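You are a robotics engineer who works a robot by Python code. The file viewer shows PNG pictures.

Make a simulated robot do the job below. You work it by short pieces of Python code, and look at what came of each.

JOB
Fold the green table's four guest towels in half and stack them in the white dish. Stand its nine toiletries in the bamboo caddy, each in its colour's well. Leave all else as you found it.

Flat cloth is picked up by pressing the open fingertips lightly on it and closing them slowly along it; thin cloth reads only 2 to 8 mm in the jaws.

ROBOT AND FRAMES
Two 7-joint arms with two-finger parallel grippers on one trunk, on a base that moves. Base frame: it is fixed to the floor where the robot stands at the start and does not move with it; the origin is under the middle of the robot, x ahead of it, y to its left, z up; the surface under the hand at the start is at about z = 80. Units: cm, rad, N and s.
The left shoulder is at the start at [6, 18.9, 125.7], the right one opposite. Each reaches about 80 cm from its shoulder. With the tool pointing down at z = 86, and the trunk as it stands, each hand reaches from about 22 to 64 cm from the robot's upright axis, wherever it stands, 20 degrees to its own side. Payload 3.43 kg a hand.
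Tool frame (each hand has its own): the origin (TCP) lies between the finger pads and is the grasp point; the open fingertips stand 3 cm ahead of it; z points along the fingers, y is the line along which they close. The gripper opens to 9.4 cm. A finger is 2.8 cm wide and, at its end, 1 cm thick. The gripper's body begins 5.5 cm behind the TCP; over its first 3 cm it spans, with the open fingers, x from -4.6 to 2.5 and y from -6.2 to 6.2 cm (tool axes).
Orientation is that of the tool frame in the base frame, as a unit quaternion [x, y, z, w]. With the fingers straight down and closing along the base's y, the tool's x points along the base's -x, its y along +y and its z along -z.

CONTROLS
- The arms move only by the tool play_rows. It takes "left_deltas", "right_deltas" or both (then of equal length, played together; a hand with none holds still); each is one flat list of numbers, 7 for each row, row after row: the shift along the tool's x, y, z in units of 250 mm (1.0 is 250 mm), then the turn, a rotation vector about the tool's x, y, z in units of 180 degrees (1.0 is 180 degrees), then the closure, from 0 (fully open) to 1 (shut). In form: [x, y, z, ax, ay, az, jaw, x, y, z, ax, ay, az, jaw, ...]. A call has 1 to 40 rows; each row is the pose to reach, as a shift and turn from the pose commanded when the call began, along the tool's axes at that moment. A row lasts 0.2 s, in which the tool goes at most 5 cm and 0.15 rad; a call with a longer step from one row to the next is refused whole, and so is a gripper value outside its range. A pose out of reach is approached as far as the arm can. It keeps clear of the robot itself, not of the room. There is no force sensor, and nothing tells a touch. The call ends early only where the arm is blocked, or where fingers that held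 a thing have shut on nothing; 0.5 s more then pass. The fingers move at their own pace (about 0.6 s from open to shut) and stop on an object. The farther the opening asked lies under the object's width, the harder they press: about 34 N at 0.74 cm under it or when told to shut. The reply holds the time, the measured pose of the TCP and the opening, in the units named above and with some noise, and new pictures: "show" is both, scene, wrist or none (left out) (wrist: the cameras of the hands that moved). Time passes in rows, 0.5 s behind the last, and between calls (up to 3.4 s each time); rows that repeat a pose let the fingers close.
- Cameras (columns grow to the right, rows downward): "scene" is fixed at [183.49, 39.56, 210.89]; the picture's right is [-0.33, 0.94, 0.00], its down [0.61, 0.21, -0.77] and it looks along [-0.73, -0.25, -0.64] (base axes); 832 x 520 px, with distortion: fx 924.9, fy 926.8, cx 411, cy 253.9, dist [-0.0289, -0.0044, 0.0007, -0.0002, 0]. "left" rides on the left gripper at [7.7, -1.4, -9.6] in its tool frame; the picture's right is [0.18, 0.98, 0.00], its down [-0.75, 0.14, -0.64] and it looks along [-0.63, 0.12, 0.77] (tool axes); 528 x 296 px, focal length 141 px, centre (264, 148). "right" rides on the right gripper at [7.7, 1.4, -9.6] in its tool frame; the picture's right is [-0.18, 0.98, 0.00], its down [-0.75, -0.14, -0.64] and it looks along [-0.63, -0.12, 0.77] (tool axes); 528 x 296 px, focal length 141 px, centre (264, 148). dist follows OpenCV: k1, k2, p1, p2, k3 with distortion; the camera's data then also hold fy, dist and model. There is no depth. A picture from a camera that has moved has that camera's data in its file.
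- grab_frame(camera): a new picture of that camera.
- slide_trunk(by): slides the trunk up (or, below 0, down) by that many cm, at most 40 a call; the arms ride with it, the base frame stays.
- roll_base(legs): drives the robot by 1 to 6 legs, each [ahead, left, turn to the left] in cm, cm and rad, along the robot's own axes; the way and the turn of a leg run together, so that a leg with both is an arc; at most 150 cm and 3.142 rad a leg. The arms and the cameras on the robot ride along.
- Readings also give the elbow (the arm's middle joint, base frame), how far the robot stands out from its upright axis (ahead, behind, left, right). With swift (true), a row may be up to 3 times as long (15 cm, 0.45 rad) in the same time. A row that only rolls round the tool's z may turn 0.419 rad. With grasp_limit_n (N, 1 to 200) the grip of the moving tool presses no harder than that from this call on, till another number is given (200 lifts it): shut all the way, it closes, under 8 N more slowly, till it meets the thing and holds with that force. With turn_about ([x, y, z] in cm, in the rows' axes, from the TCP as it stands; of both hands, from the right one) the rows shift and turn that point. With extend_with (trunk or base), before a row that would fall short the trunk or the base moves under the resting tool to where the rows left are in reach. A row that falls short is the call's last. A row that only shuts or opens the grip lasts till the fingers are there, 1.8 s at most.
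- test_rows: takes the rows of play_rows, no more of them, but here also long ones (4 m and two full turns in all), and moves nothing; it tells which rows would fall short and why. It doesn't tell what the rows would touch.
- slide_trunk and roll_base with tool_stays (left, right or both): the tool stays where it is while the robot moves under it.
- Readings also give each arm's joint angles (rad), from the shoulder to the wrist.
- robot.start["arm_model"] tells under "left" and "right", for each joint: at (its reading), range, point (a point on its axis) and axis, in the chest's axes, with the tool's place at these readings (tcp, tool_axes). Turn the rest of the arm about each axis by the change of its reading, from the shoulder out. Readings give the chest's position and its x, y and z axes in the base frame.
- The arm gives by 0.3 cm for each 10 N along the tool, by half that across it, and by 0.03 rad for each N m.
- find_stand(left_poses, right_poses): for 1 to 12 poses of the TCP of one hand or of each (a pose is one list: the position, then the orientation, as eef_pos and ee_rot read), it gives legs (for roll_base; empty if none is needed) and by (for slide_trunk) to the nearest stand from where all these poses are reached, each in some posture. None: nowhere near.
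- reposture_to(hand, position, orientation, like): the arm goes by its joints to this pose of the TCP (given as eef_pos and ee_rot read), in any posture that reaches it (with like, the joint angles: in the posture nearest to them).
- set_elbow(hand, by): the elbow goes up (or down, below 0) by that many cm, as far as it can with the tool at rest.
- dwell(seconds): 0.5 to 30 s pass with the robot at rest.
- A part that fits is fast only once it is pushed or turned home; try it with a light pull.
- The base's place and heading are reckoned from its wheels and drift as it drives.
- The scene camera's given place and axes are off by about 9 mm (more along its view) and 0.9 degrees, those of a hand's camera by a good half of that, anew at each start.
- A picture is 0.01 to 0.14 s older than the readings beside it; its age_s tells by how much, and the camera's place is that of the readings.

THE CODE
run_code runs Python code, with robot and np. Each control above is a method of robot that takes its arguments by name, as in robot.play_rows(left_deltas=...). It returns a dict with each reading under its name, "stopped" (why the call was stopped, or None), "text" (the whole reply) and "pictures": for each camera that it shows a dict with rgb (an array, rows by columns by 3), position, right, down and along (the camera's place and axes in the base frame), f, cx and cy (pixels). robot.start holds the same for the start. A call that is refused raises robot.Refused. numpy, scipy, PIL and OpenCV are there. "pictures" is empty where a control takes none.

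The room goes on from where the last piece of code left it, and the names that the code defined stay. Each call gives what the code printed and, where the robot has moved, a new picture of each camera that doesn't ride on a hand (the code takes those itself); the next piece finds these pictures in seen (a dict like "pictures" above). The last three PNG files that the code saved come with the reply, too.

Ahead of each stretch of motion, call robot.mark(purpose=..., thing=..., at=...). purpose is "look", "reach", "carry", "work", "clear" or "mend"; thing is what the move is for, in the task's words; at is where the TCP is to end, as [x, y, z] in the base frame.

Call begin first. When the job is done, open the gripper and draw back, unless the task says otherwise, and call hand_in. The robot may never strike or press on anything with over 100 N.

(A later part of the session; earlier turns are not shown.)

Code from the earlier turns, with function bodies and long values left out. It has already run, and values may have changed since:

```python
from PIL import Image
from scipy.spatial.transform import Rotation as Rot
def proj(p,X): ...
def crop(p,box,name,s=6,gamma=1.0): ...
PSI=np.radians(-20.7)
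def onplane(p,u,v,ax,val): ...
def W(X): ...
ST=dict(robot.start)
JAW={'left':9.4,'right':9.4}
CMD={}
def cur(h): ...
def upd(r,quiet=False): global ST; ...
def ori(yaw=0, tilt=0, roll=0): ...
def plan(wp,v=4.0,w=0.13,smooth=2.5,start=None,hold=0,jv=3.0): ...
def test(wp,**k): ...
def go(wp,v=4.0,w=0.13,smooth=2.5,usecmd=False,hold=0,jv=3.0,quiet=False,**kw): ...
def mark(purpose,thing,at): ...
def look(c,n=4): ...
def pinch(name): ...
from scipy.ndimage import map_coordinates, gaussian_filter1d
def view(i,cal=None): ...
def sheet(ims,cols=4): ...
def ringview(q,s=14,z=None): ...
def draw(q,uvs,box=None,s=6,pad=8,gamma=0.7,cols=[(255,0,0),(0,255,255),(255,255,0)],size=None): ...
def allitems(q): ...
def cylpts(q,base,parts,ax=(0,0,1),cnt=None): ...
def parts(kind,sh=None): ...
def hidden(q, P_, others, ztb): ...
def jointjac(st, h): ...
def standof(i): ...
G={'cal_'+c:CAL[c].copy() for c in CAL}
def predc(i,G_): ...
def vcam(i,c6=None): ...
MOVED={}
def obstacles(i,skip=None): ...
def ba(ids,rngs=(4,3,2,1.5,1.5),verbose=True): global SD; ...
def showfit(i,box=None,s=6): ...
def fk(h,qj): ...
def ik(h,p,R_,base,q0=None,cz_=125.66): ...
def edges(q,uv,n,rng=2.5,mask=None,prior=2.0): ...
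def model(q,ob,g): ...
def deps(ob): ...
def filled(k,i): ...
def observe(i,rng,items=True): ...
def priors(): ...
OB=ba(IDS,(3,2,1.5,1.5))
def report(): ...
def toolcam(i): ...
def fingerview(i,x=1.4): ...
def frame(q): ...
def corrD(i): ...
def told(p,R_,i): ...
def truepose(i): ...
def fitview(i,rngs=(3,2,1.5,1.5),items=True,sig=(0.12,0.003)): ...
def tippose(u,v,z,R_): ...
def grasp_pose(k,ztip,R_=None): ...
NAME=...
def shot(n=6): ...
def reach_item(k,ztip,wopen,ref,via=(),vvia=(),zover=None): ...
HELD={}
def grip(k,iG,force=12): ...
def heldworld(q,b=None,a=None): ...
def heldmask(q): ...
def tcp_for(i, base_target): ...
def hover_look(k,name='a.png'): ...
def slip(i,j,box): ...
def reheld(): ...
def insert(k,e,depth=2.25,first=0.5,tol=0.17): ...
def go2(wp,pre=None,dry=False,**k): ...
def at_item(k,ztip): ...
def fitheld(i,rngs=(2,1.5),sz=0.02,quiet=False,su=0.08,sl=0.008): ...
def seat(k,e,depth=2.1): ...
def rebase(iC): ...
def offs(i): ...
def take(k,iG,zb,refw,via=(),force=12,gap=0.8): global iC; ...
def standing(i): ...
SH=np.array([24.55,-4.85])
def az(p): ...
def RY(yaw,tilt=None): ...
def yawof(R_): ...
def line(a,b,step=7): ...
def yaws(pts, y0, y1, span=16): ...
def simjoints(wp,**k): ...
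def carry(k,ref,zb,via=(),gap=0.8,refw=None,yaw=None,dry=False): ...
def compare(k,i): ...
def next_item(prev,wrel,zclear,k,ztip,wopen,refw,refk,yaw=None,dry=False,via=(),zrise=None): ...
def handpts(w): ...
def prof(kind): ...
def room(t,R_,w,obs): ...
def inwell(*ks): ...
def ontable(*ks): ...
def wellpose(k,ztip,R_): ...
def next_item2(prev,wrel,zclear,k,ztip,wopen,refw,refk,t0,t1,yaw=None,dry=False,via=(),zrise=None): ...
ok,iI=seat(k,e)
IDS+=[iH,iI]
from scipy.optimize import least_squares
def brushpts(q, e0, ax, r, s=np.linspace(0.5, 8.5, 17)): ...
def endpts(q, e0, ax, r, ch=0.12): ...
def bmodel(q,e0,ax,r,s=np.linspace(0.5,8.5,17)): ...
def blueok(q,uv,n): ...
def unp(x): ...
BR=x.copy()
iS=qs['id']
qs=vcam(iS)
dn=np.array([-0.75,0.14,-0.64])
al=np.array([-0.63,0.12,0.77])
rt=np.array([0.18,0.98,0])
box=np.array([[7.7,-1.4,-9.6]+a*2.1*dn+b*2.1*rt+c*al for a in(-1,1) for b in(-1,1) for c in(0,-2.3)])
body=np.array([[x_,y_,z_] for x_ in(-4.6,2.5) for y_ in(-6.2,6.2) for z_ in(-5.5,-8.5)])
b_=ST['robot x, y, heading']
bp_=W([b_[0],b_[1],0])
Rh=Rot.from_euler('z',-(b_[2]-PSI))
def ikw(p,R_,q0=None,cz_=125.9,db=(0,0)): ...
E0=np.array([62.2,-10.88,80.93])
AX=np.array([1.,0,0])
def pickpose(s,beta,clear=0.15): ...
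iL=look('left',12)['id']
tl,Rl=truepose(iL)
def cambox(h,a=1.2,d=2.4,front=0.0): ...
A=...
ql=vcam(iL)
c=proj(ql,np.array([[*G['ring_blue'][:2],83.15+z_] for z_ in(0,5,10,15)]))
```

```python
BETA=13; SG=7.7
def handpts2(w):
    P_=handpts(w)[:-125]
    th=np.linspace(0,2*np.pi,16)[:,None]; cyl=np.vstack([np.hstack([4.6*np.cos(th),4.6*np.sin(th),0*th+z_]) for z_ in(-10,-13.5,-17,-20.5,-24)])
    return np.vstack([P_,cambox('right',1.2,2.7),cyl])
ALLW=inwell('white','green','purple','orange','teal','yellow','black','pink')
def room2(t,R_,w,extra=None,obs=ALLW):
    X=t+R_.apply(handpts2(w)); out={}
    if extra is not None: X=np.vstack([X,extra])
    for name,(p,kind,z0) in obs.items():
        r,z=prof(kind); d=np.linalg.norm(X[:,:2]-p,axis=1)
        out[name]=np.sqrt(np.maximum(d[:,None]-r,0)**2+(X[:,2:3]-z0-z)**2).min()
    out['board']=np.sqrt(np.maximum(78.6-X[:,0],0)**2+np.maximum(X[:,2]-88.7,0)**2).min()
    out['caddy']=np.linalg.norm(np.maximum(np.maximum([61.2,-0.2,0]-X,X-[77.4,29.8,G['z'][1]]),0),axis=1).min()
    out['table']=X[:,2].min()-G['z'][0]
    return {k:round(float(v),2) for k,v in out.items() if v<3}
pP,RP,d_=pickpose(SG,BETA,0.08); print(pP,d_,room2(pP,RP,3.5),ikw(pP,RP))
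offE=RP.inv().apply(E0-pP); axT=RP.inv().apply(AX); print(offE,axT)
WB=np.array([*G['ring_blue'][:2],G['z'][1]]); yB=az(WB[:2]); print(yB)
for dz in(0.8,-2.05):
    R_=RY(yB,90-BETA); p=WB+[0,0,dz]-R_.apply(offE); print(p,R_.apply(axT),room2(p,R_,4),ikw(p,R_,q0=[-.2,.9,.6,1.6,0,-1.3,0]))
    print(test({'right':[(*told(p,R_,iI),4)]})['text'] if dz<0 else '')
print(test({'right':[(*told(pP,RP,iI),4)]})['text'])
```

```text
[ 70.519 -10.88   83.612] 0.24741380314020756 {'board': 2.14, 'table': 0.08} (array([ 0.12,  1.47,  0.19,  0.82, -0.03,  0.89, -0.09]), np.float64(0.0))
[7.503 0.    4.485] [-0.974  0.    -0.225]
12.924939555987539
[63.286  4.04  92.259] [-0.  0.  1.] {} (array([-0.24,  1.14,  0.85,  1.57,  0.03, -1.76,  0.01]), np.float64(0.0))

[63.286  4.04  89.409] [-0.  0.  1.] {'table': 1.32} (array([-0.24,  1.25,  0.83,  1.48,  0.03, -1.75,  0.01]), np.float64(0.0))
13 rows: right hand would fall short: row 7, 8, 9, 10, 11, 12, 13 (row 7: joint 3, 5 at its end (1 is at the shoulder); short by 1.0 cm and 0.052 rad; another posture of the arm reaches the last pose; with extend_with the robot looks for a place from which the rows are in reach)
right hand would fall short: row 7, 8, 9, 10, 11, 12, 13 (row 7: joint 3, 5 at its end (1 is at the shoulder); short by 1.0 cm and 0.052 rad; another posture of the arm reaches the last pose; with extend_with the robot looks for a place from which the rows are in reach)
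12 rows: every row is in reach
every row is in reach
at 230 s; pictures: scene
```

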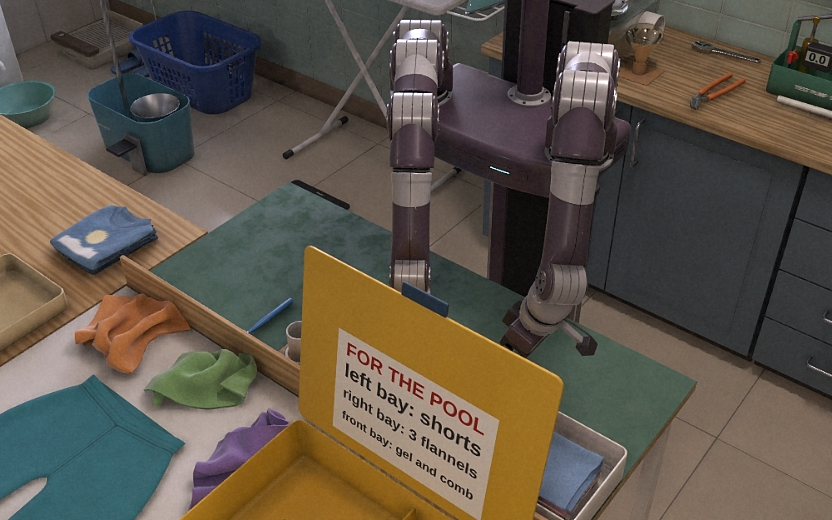

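```python
shw=bp_+Rh.inv().apply([5.84-0.15,-18.75,0]); print(shw,SH)
def azt(p): return np.degrees(np.arctan2(p[1]-shw[1],p[0]-shw[0]))
def radial_true(p,ref):
    # yaw (true frame) at which the told tool lies in the arm's plane
    pt,Rt=told(p,RY(0,0),ref); return azt(pt)-yawof(Rt)
def carry_path(pP,RP,offE,Eend,tilt1,ref,yaw1=None):
    E0_=pP+RP.apply(offE); c0=pP.copy(); t0=-BETA; y0=yawof(RP)
    y1=radial_true(Eend,ref) if yaw1 is None else yaw1; R1=RY(y1,tilt1); c1=Eend-R1.apply(offE)
    out=[(c0+[0,0,1.0],RP)]
    # TCP path: up and back while it pitches, across to the well, then down
    fs=np.linspace(0,1,11)[1:]
    for f in fs:
        tl=t0+(tilt1-t0)*min(1,f/0.9)
        g=np.clip((f-0.3)/0.7,0,1); g=g*g*(3-2*g)
        p=np.array([c0[0]+(c1[0]-c0[0])*min(1,f/0.8),c0[1]+(c1[1]-c0[1])*g,c0[2]+1+(c1[2]+1.5-c0[2]-1)*np.sin(min(1,f/0.8)*np.pi/2)])
        yr=radial_true(p,ref); y=y0+(yr-y0)*min(1,f/0.2) if f<0.95 else y1
        out.append((p,RY(y,tl)))
    out.append((c1,R1)); return out
CP=carry_path(pP,RP,offE,WB+[0,0,0.8],90-BETA,iI)
brush=lambda p,R_:p+R_.apply(offE+np.linspace(0,15,31)[:,None]*axT)
q_=ikw(pP,RP)[0]
for p,R_ in CP:
    q_,er=ikw(*told(p,R_,iI),q0=q_); print(p,round(yawof(R_),1),(p+R_.apply(offE)).round(1),room2(p,R_,1.3,brush(p,R_)),q_,er)
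def rows_abs(seq,jaw=0.5,h='right'):
    p0,R0=cur(h); return [float(a) for p,R_ in seq for a in [*(R0.inv().apply(p-p0)/25),*((R0.inv()*R_).as_rotvec()/np.pi),jaw]]
seq=[told(p,R_,iI) for p,R_ in [(pP+[0,0,10],RY(0,0)),(pP,RP)]+CP+[(CP[-1][0]-[0,0,2.85],CP[-1][1])]]
print(robot.test_rows(right_deltas=rows_abs(seq))['text'])
```

```text
[24.794 -5.311  0.   ] [24.55 -4.85]
[ 70.519 -10.88   84.612] -0.0 [ 62.2 -10.9  81.9] {'board': 1.4, 'table': 1.08} [ 0.13  1.44  0.19  0.84 -0.02  0.89 -0.1 ] 0.0
[ 69.615 -10.88   86.396] -3.7 [ 61.9 -10.4  82.3] {'board': 1.95, 'table': 2.02} [ 0.14  1.18  0.36  1.11  0.01  0.54 -0.07] 0.0
[ 68.712 -10.88   88.112] -7.6 [ 61.9 -10.   82.7] {'board': 2.76, 'table': 2.45} [ 0.15  1.    0.49  1.31  0.03  0.23 -0.03] 0.0
[ 67.808 -10.88   89.694] -7.7 [ 62.  -10.1  83.2] {'table': 2.92} [ 0.15  0.88  0.56  1.49 -0.09 -0.08  0.09] 0.0
[ 66.904 -10.054  91.08 ] -6.8 [62.3 -9.5 83.7] {} [ 0.14  0.78  0.67  1.6  -0.02 -0.38  0.02] 0.0
[66.    -7.924 92.217] -4.1 [62.7 -7.7 84.1] {} [ 0.09  0.72  0.78  1.67 -0.01 -0.68  0.01] 0.0
[65.096 -5.011 93.062] -0.1 [63.3 -5.  84.5] {} [ 0.02  0.71  0.89  1.7  -0.01 -0.97  0.01] 0.0
[64.192 -1.838 93.583] 4.5 [63.9 -1.9 84.8] {'caddy': 2.38} [-0.06  0.75  0.98  1.66 -0.01 -1.25  0.01] 0.0
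[63.288  1.075 93.759] 8.9 [64.5  1.3 85.1] {'caddy': 1.96} [-0.14  0.83  1.06  1.58 -0.   -1.5   0.01] 0.0
[63.288  3.205 93.759] 11.9 [65.9  3.8 85.4] {'caddy': 2.3} [-0.19  0.95  1.09  1.44 -0.   -1.69  0.01] 0.0
[63.288  4.031 93.759] 13.1 [65.9  4.6 85.4] {'caddy': 2.3} [-0.21  0.95  1.09  1.44 -0.   -1.69  0.  ] 0.0
[63.288  4.031 92.259] 13.1 [65.9  4.6 83.9] {'caddy': 0.8} [-0.21  1.02  1.08  1.38 -0.   -1.69  0.  ] 0.0
every row is in reach
at 230 s; pictures: scene
```

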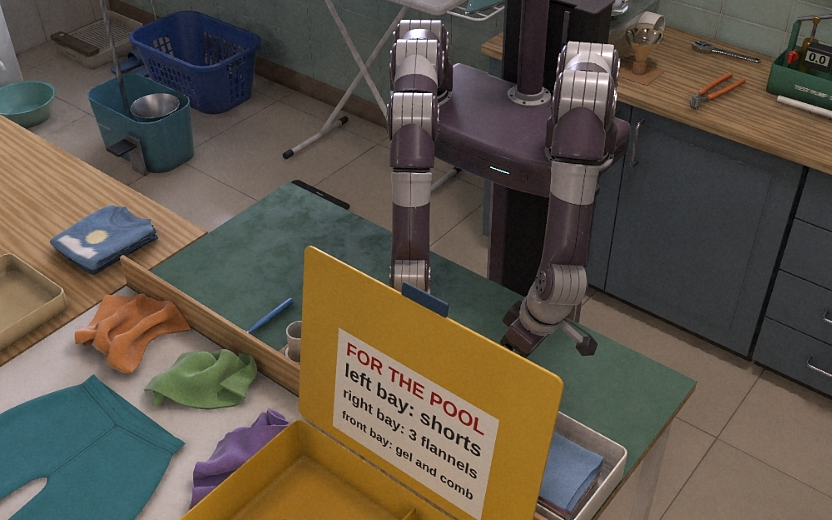

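```python
t,R_=truepose(iI); R0=RY(yawof(R_),5); tip=t+R_.apply([0,0,3])
def tp(tip,R_): return (np.array(tip,float)-R_.apply([0,0,3]),R_)
tipP=pP+RP.apply([0,0,3]); print(tip,tipP)
rel=[tp(tip+[0,0,1.0],R0),tp([tip[0],tip[1],90.5],R0)]
way=[tp([66.5,21,91.8],RY(az([66.5,21]),5)),tp([66.5,13,92],RY(az([66.5,13]),3)),tp([67,4,92],RY(az([67,4]),0)),tp([68,-4,91.5],RY(2,-4)),tp([69.3,-9.5,88],RY(0,-10)),tp([tipP[0],tipP[1],83.5],RP),tp(tipP+[0,0,1.3],RP),tp(tipP+[0,0,0.5],RP)]
wpR={'right':[(*told(p,R_,iI),4.9) for p,R_ in rel]+[(*told(p,R_,iI if j<2 else 85),4.9 if j<1 else 3.5) for j,(p,R_) in enumerate(way)]}
vR=[1.5,3,3.2,3.5,3.5,3.5,3.2,2.8,2,0.9]
j0=JAW['right']; JAW['right']=4.9
o,e_,paths=plan(wpR,v=vR,smooth=2.0); JAW['right']=j0
Rd,td=corrD(iI)
for p,R_,j in paths['right']: print(p.round(1),round(j,1),room2(Rd.apply(p)+td,Rd*R_,j))
simjoints(wpR,v=vR,smooth=2.0)
for i in (76,85,97,100,72): print(i,told(pP,RP,i)[0]-pP,(told(pP,RP,i)[1]*RP.inv()).as_rotvec())
```

```text
[66.379 25.074 83.71 ] [ 69.844 -10.88   80.689]
[66.6 24.4 87.3] 4.9 {'black': 1.59, 'pink': 0.35, 'caddy': 0.88}
[66.6 24.4 88.9] 4.9 {'black': 1.71, 'pink': 0.64, 'caddy': 2.56}
[66.6 24.3 91.6] 4.9 {'black': 2.05}
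[66.6 23.  93.7] 4.9 {'black': 2.32}
[66.7 20.3 94.7] 4.8 {}
[66.7 17.  95. ] 4.3 {}
[66.8 13.6 95. ] 3.8 {}
[66.9 10.2 95.1] 3.5 {}
[67.2  6.8 95.1] 3.5 {}
[67.5  3.4 95.1] 3.5 {}
[67.9  0.1 94.9] 3.5 {}
[68.4 -3.2 94.6] 3.5 {}
[69.  -6.1 93.6] 3.5 {}
[69.8 -8.6 91.9] 3.5 {}
[ 70.3 -10.4  89.9] 3.5 {}
[ 70.7 -11.2  87.5] 3.5 {}
[ 70.9 -11.5  85.5] 3.5 {'board': 2.55, 'table': 1.97}
[ 70.9 -11.5  84.5] 3.5 {'board': 2.29, 'table': 0.97}
[ 70.9 -11.5  84.3] 3.5 {'board': 2.28, 'table': 0.74}
q5 [ 0.    0.    0.    0.01  0.01  0.01  0.01  0.01  0.01  0.01  0.    0.    0.   -0.   -0.01 -0.02 -0.03 -0.03 -0.03 -0.03]
q6 [0.5  0.5  0.5  0.52 0.51 0.47 0.44 0.42 0.42 0.42 0.44 0.48 0.53 0.61 0.7  0.78 0.84 0.87 0.88 0.88]
76 [ 0.371 -0.72   0.125] [-0.002 -0.006 -0.007]
85 [ 0.406 -0.664  0.144] [-0.001 -0.007 -0.007]
97 [ 0.396 -0.739  0.083] [-0.003 -0.006 -0.006]
100 [ 0.335 -0.491 -0.031] [ 0.005 -0.005 -0.005]
72 [ 0.353 -0.649  0.154] [-0.001 -0.007 -0.007]
at 230 s; pictures: none, as the robot has not moved
```

```python
MOVED['pink']=(MOVED['pink'][0],iI); JAW['right']=4.9
mark('clear',NAME['pink'],rel[-1][0])
r=go2({'right':[wpR['right'][0],(wpR['right'][1][0]+[0,0,0.5],*wpR['right'][1][1:])]},pre=4.9,v=[1.5,3],smooth=1.5)
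if r is not None and not r['stopped']:
    iP=shot()
    mark('reach','toothbrush',pP)
    r=go2({'right':wpR['right'][2:]},v=vR[2:],smooth=2.0)
    HELD.clear(); iG=shot(10); print(iG,fitview(iG)); q=vcam(iG)
    uv,n=bmodel(q,*unp(BR))
    Image.fromarray(draw(q,[uv],(0,0,528,296),3)).save('a.png')
    Image.fromarray(crop(view(iP),(0,0,528,296),None,3,0.7)).save('b.png')
```

```text
left [ 64.02  44.72 101.01] x [ 0.007  0.94  -0.342] z [ 0.002 -0.342 -0.94 ] w 9.4 q [0.454, 0.709, 0.429, 1.447, 0.459, 0.768, -2.402]
right [66.65 24.4  94.04] x [-0.815 -0.57  -0.098] z [ 0.082  0.055 -0.995] w 4.88 q [-0.616, 1.103, 0.169, 1.243, -0.003, 0.524, 0.01]
base [18.93 13.39] 0.0093 chest z 125.95 t 232.1
left [ 64.    44.64 101.01] x [ 0.007  0.94  -0.342] z [ 0.002 -0.342 -0.94 ] w 9.4 q [0.456, 0.709, 0.429, 1.447, 0.459, 0.768, -2.403]
right [ 71.06 -11.53  84.26] x [-0.975  0.005  0.221] z [-0.221  0.003 -0.975] w 3.67 q [0.126, 1.482, 0.105, 0.897, -0.031, 0.878, -0.096]
base [18.93 13.39] 0.0093 chest z 125.96 t 236.3
104 [ 0.021 -0.084  0.037  0.    -0.    -0.001]
at 236 s; pictures: scene, a.png, b.png
```

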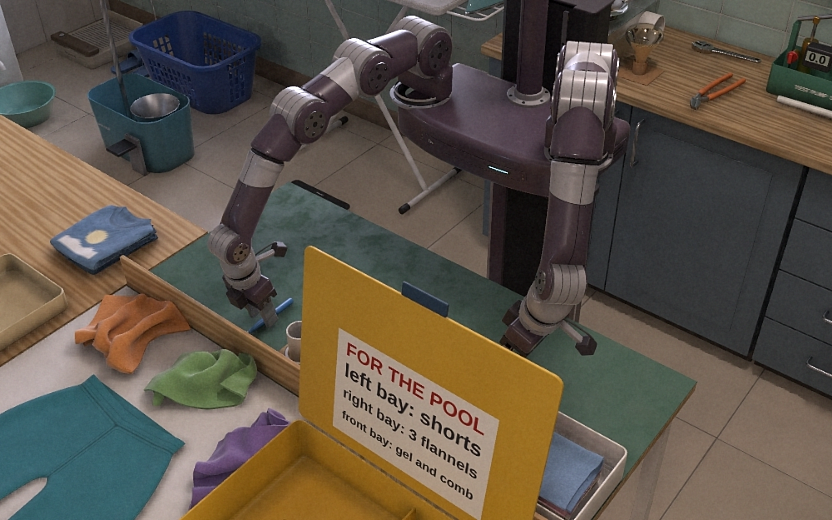

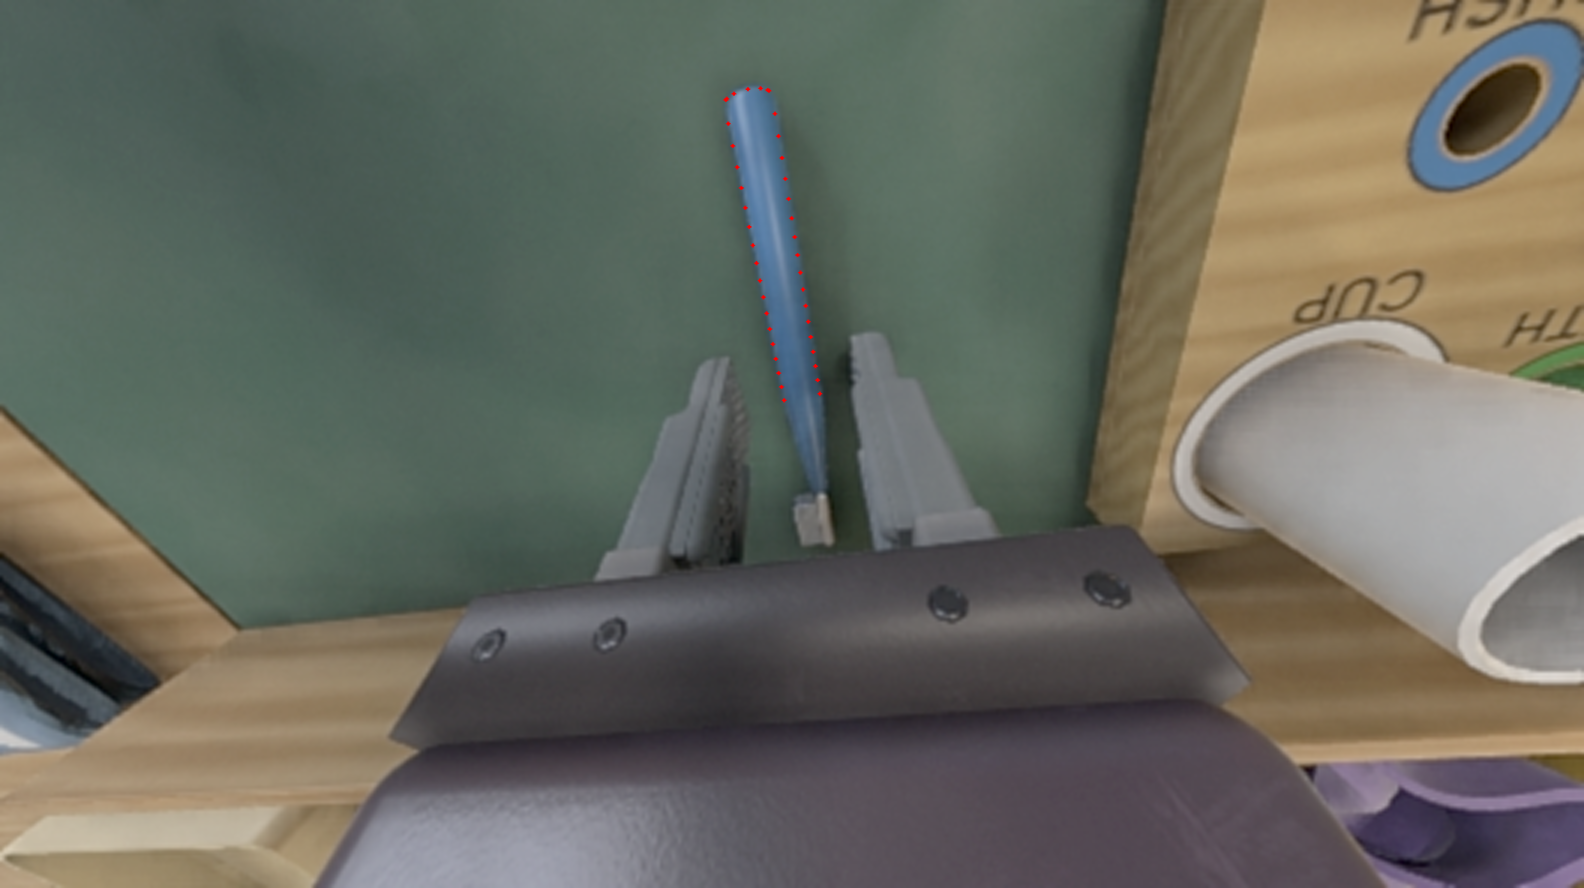

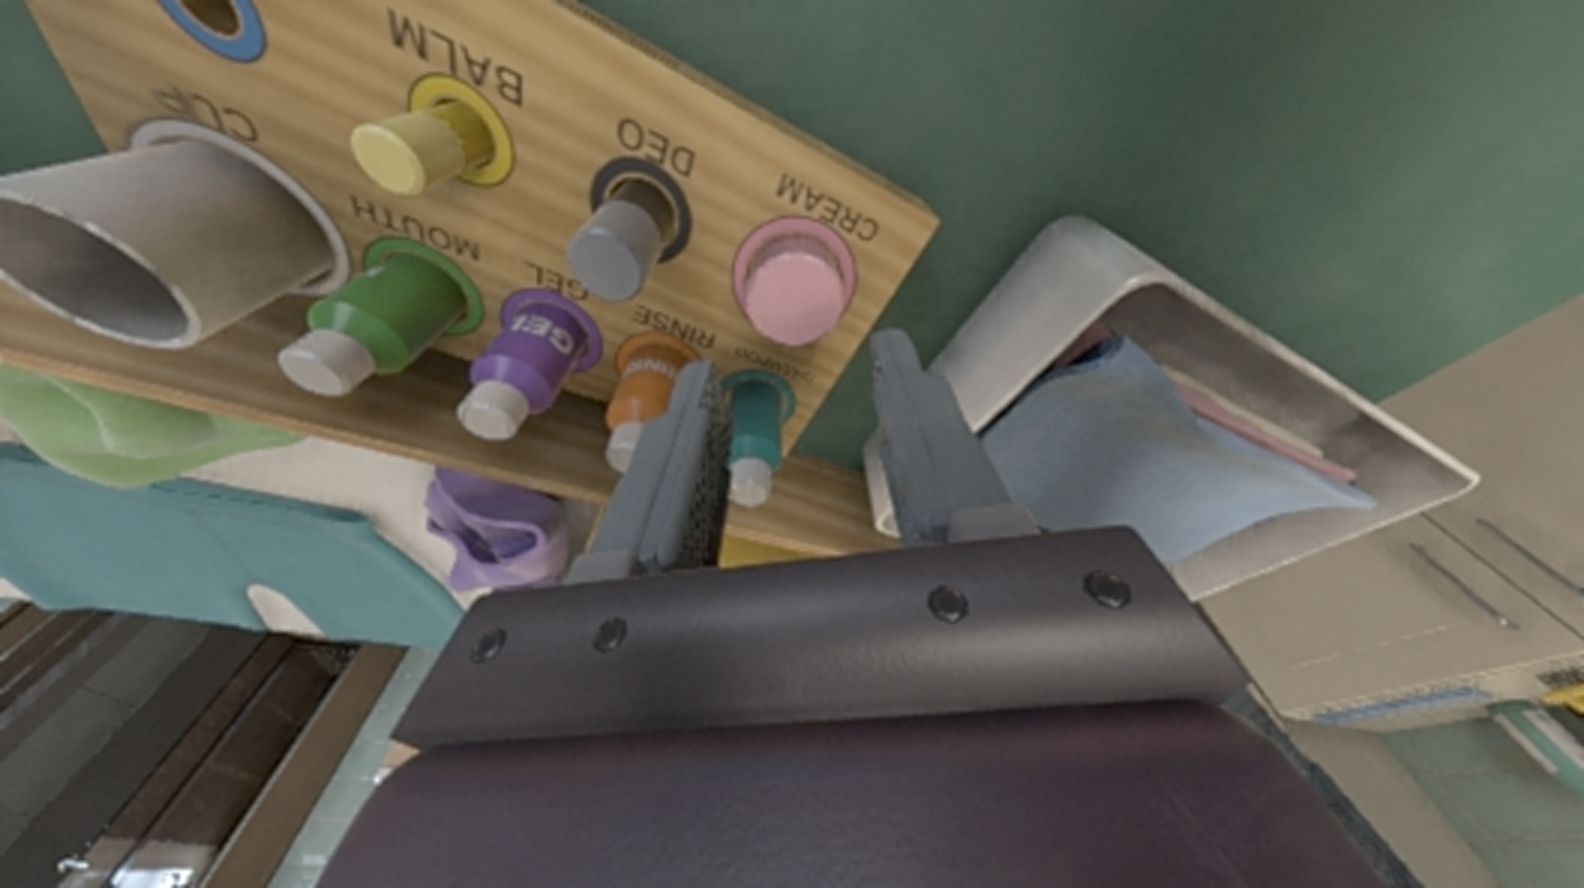

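```python
IDS.append(iG); IDS.append(iP); fitview(iP); OB.update(ba(IDS,(1.5,1.5),False))
def chroma_edges(q,uv,n,rng=2.0):
    im=q['rgb'].astype(float); ch=(im[...,2]-im[...,1])   # blue over green
    s=np.arange(-rng-1,rng+1.01,0.2); t=np.stack([-n[:,1],n[:,0]],1); pr=0
    for dt in(-1,0,1):
        X=uv[:,None]+s[None,:,None]*n[:,None]+dt*t[:,None]; pr=pr+map_coordinates(ch,[X[...,1],X[...,0]],order=3,mode='nearest')/3
    g=-gaussian_filter1d(pr,2,axis=1,order=1); k=np.clip(np.argmax(g,1),1,len(s)-2); i=np.arange(len(k)); a,b,c=g[i,k-1],g[i,k],g[i,k+1]
    return s[k]+0.1*(a-c)/np.minimum(a-2*b+c,-1e-9),b,(b>0.8)&(uv[:,1]>3)&(uv[:,1]<290)
VS=(72,76,80,85,iG)
def fitbrush(x,ef,fixz=False):
    for rng in(2,1.5):
        obs=[]
        for i in VS:
            q=vcam(i); uv,n=bmodel(q,*unp(x)); off,st,ok=ef(q,uv,n,rng); ok&=blueok(q,uv+off[:,None]*n,n); obs.append((q,uv+off[:,None]*n,n,ok))
        f=lambda x:np.r_[np.concatenate([((bmodel(q,*unp(x))[0]-P)*n).sum(1)[ok] for q,P,n,ok in obs]),(x[2]-x[5]-G['z'][0])*(300 if fixz else 0),x[4]*1000]
        s_=least_squares(f,x,loss='soft_l1',f_scale=0.3); x=s_.x
    print(x,np.sqrt(np.mean(s_.fun**2)))
    for q,P,n,ok in obs:
        r=((P-bmodel(q,*unp(x))[0])*n).sum(1); print('  ',q['id'],[round(float(np.median(r[sl][ok[sl]])),2) if ok[sl].any() else None for sl in(slice(0,17),slice(17,34),slice(34,41))])
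    return x
x1=fitbrush(BR,edges); x2=fitbrush(BR,chroma_edges); x3=fitbrush(BR,chroma_edges,True)
t,R_=truepose(iG); print(t,R_.apply([0,0,1]),room2(t,R_,3.67)); 
for x_ in(x1,x2,x3):
    e0,ax,r_=unp(x_); print(R_.inv().apply(e0+7.7*ax-t),R_.inv().apply(ax))
```

```text
[ 62.155 -10.862  80.772  -0.001   0.      0.641] 0.35855703110849424
   72 [-0.14, 0.14, 0.83]
   76 [0.1, 0.02, -0.23]
   80 [-0.59, -0.01, -0.14]
   85 [0.18, -0.07, None]
   104 [0.28, 0.02, -0.38]
[ 62.163 -10.861  80.782  -0.002   0.      0.648] 0.3175679775786779
   72 [-0.14, 0.15, -0.19]
   76 [0.06, -0.0, -0.12]
   80 [-0.08, 0.11, -0.03]
   85 [0.09, -0.17, None]
   104 [0.18, -0.05, -0.28]
[ 62.138 -10.855  80.851  -0.003  -0.001   0.633] 1.3699427794456442
   72 [0.29, -0.05, 0.17]
   76 [0.0, 0.27, 0.22]
   80 [-0.38, 0.63, 0.04]
   85 [0.2, 0.06, None]
   104 [0.35, 0.01, -0.54]
[ 70.64  -10.919  84.116] [-0.227 -0.001 -0.974] {'board': 2.22, 'table': 0.6}
[0.005 0.051 3.434] [-0.974 -0.002 -0.227]
[-0.001  0.043  3.423] [-0.974 -0.003 -0.227]
[0.038 0.042 3.366] [-0.974 -0.004 -0.227]
at 236 s; pictures: none, as the robot has not moved
```

```python
BR=x2.copy()
p0,R0=CMD['right']; m0=cur('right')[0]
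mark('reach','toothbrush',p0+[0,0.0,-0.7])
go({'right':[(p0+[-0.05,0.02,-0.7],R0,2.4)]},v=0.5,smooth=1,usecmd=True,quiet=True)
print('lag',cur('right')[0]-(m0+[-0.05,0.02,-0.7]), ST['stopped'])
iG2=shot(10); print(fitview(iG2))
r=robot.play_rows(right_deltas=[0,0,0,0,0,0,1.0],grasp_limit_n=12); JAW['right']=0; upd(r,True); print('width',r['right_gripper_width'])
iC=shot(12); print(fitview(iC))
Image.fromarray(np.hstack([draw(vcam(i),[bmodel(vcam(i),*unp(BR))[0]],(220,15,310,190),6) for i in(iG2,iC)])).save('a.png')
t,R_=truepose(iC); e0,ax,r_=unp(BR); print(R_.inv().apply(e0+7.7*ax-t),R_.inv().apply(ax))
```

```text
lag [-0.051 -0.037 -0.02 ] None
[ 0.012 -0.06   0.029  0.     0.    -0.001]
width 1.22
[ 0.009 -0.069  0.041  0.    -0.    -0.001]
[0.059 0.044 2.679] [-0.973 -0.005 -0.232]
at 239 s; pictures: scene, a.png
```

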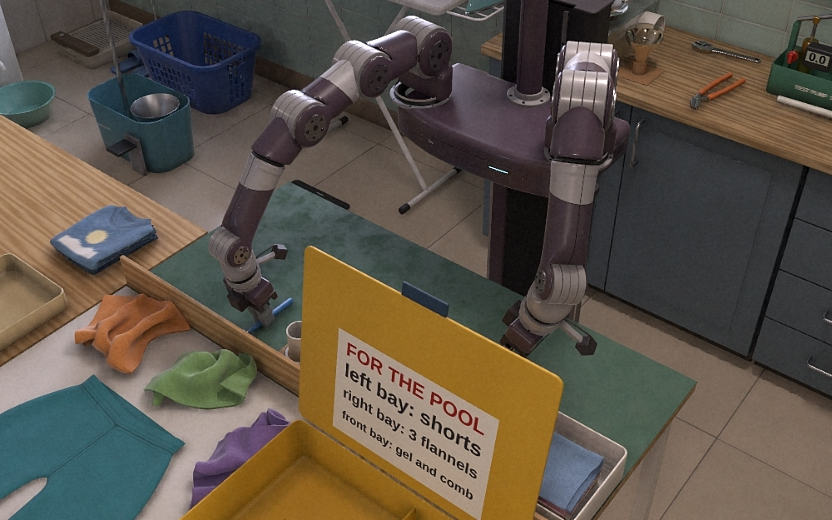

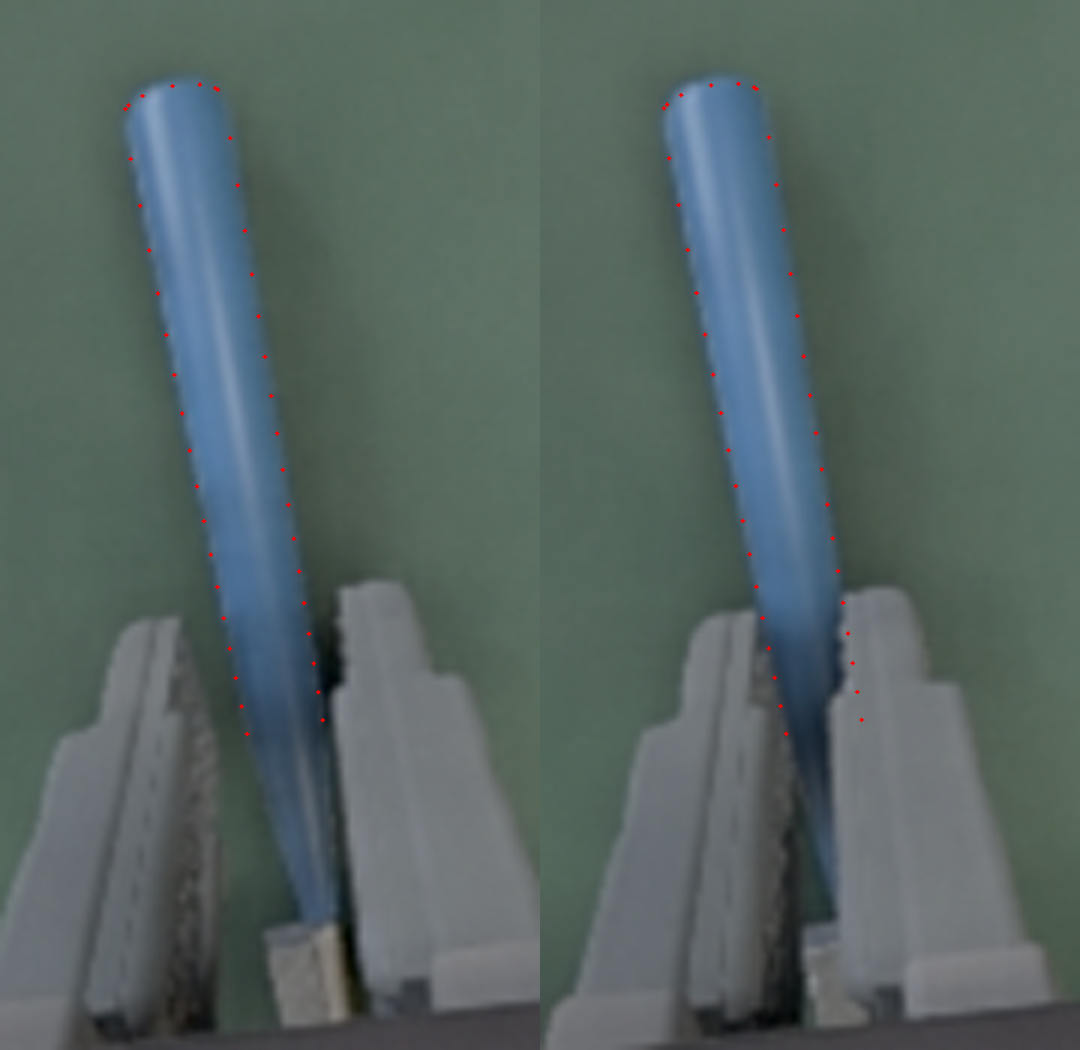

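```python
t,R_=truepose(iC); e0,ax,r_=unp(BR); e0=e0-0.05*ax
offE=R_.inv().apply(e0-t); axT=R_.inv().apply(ax); BETA=float(np.degrees(np.arctan2(-axT[2],-axT[0]))); print(offE,axT,BETA)
F=frame(vcam(iC)); BC=(F.inv().apply(e0-vcam(iC)['position']),F.inv().apply(ax))   # brush in the camera's frame
CP=carry_path(t,ori(0,-BETA),offE,WB+[0,0,1.2],90-BETA,iC)
n_=len(CP)
wpC={'right':[(*told(p,R1,iC if j<6 else 91),None) for j,(p,R1) in enumerate(CP)]}
vC=[1.0]+[3]*(n_-2)+[0.9]
print(told(*CP[-1],iC)[0],told(*CP[-1],91)[0],told(*CP[-1],99)[0])
simjoints(wpC,v=vC,w=0.11,smooth=2.0)
go2(wpC,dry=True,v=vC,w=0.11,smooth=2.0)
```

```text
[7.598 0.085 4.474] [-0.973 -0.005 -0.232] 13.388849277065678
[63.856  3.384 92.913] [63.832  3.395 92.864] [63.774  3.491 92.771]
q5 [-0.03 -0.03 -0.01  0.    0.01  0.04 -0.05 -0.02 -0.01 -0.01 -0.01 -0.01 -0.   -0.   -0.    0.   -0.   -0.   -0.   -0.  ]
q6 [ 0.9   0.84  0.68  0.48  0.29  0.1  -0.09 -0.28 -0.46 -0.65 -0.83 -1.   -1.17 -1.32 -1.47 -1.6  -1.69 -1.72 -1.72 -1.72]
20 every row is in reach
at 239 s; pictures: scene
```

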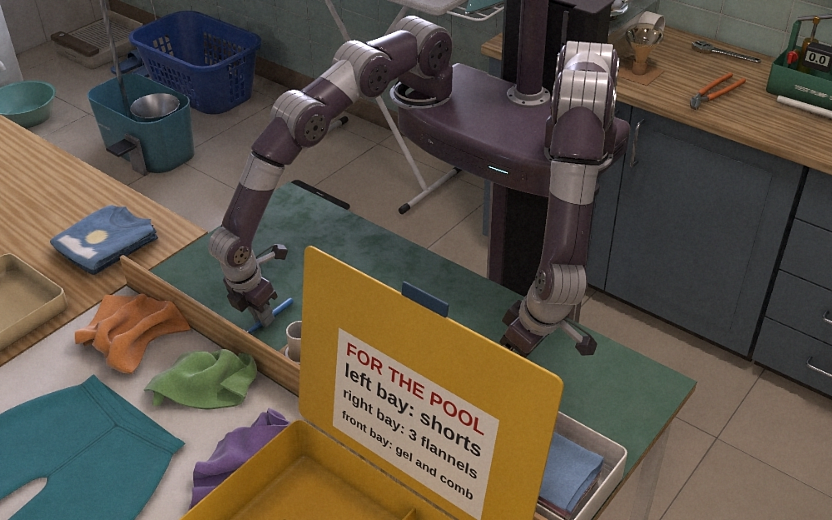

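```python
mark('carry','toothbrush',CP[-1][0]-[0,0,3.2])
r=go2(wpC,v=vC,w=0.11,smooth=2.0)
iH=shot(12); q=vcam(iH); F=frame(q)
eW=q['position']+F.apply(BC[0]); aW=F.apply(BC[1]); print(eW-WB,aW)
th=np.linspace(0,2*np.pi,24,endpoint=False)
circ=lambda k,r=None:np.stack([G['ring_'+k][0]+(r or G['ring_'+k][2])*np.cos(th),G['ring_'+k][1]+(r or G['ring_'+k][2])*np.sin(th),0*th+G['z'][1]],1)
RK=['white','green','purple','orange','teal','blue','yellow','black','pink']
Image.fromarray(draw(q,[proj(q,np.vstack([circ(k) for k in RK])),bmodel(q,eW,aW,BR[5])[0]],(0,0,528,296),3)).save('a.png')
Image.fromarray(draw(q,[proj(q,np.vstack([circ('blue'),circ('blue',0.76)])),bmodel(q,eW,aW,BR[5])[0]],(200,0,310,80),12)).save('b.png')
```

```text
left [ 63.99  44.7  101.  ] x [ 0.007  0.94  -0.342] z [ 0.002 -0.342 -0.94 ] w 9.4 q [0.456, 0.73, 0.375, 1.482, 0.461, 0.764, -2.405]
right [63.79  3.39 92.7 ] x [-0.219 -0.052 -0.974] z [ 0.951  0.21  -0.225] w 1.22 q [-0.22, 0.958, 1.122, 1.388, 0.003, -1.672, -0.002]
base [18.93 13.39] 0.0093 chest z 125.76 t 243.6
[0.07  0.033 1.013] [ 0.    -0.001  1.   ]
at 244 s; pictures: scene, a.png, b.png
```

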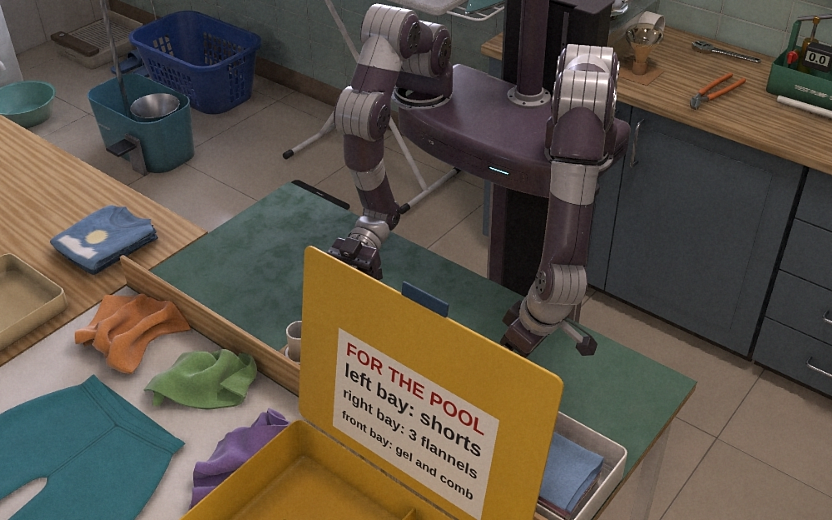

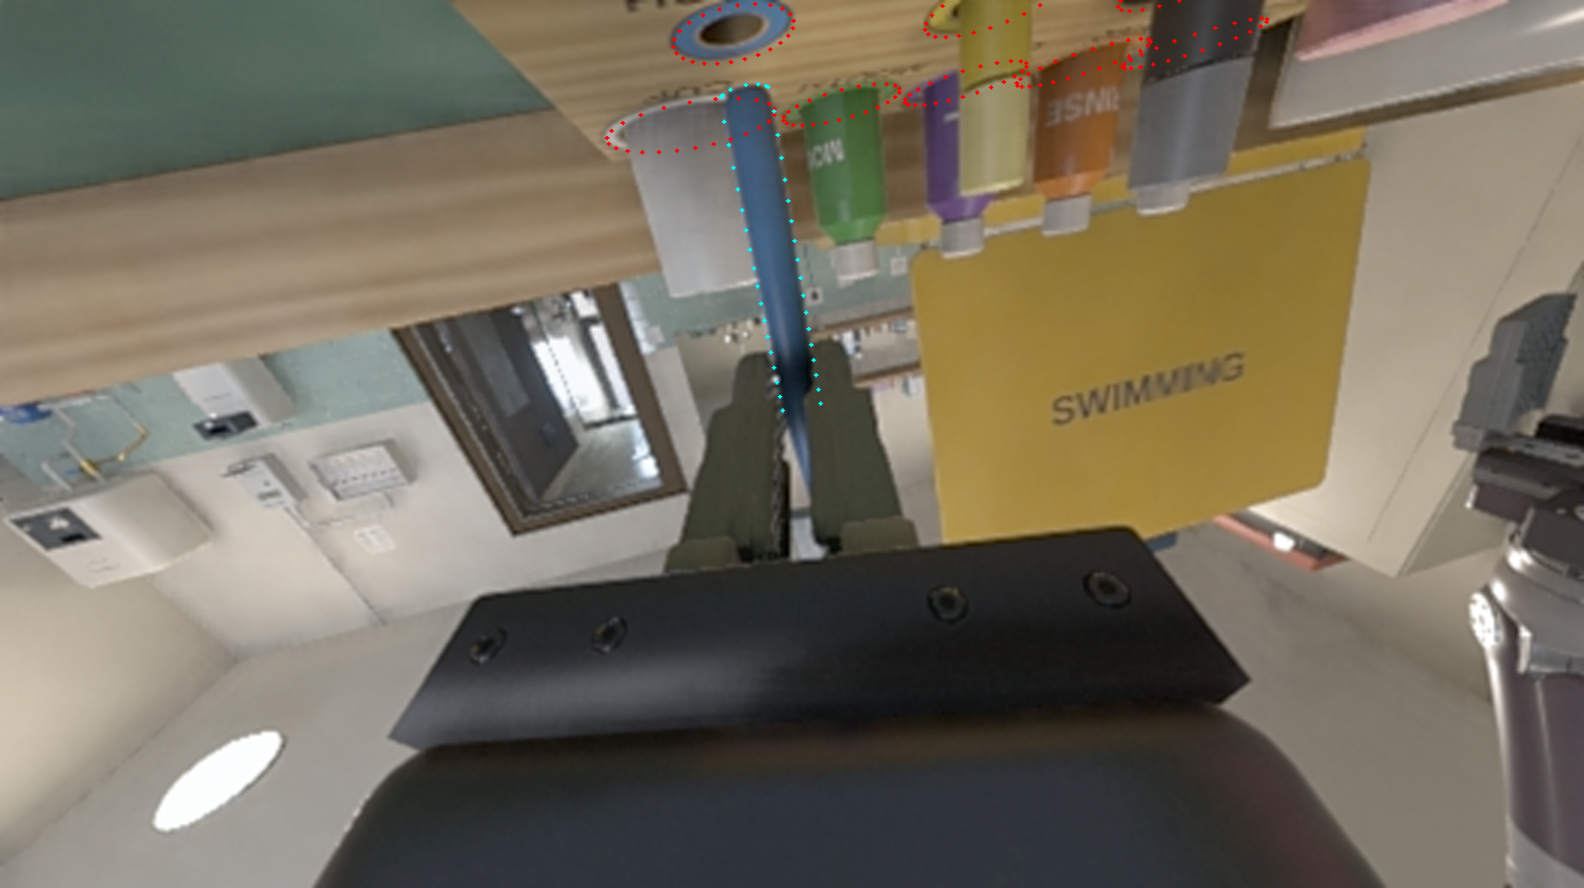

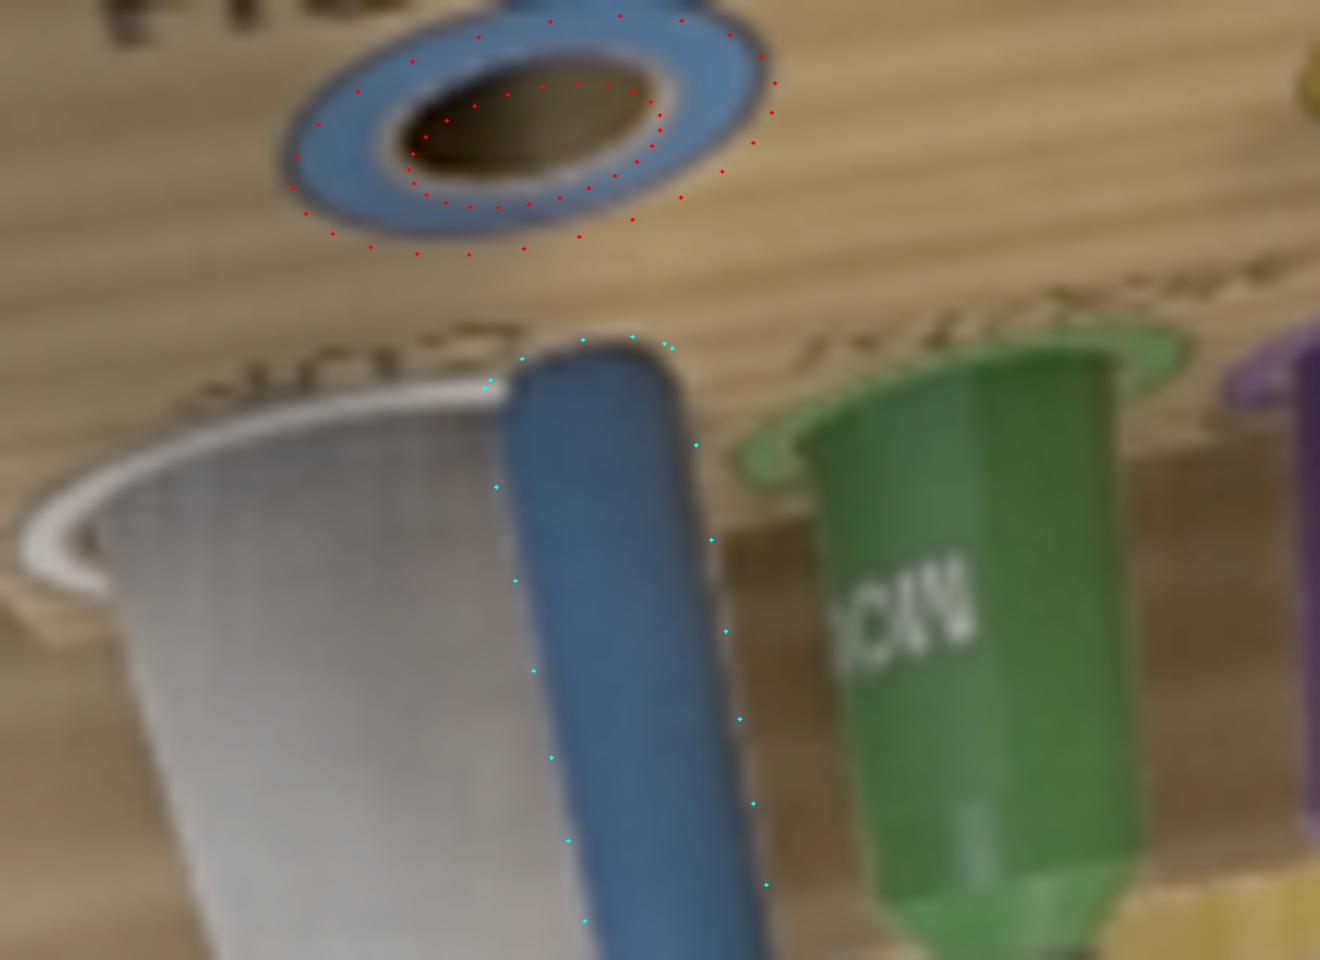

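```python
iL=look('left',16)['id']; ql=vcam(iL)
c=proj(ql,WB+np.array([[0,0,z_] for z_ in(0,1,5,10,15)]))
Image.fromarray(draw(ql,[c,proj(ql,np.vstack([circ(k) for k in('pink','teal','blue')]))],(205,110,305,200),12)).save('a.png')
Image.fromarray(crop(ql,(205,110,305,200),None,12,0.7)).save('b.png')
```

```text
at 244 s; pictures: a.png, b.png
```

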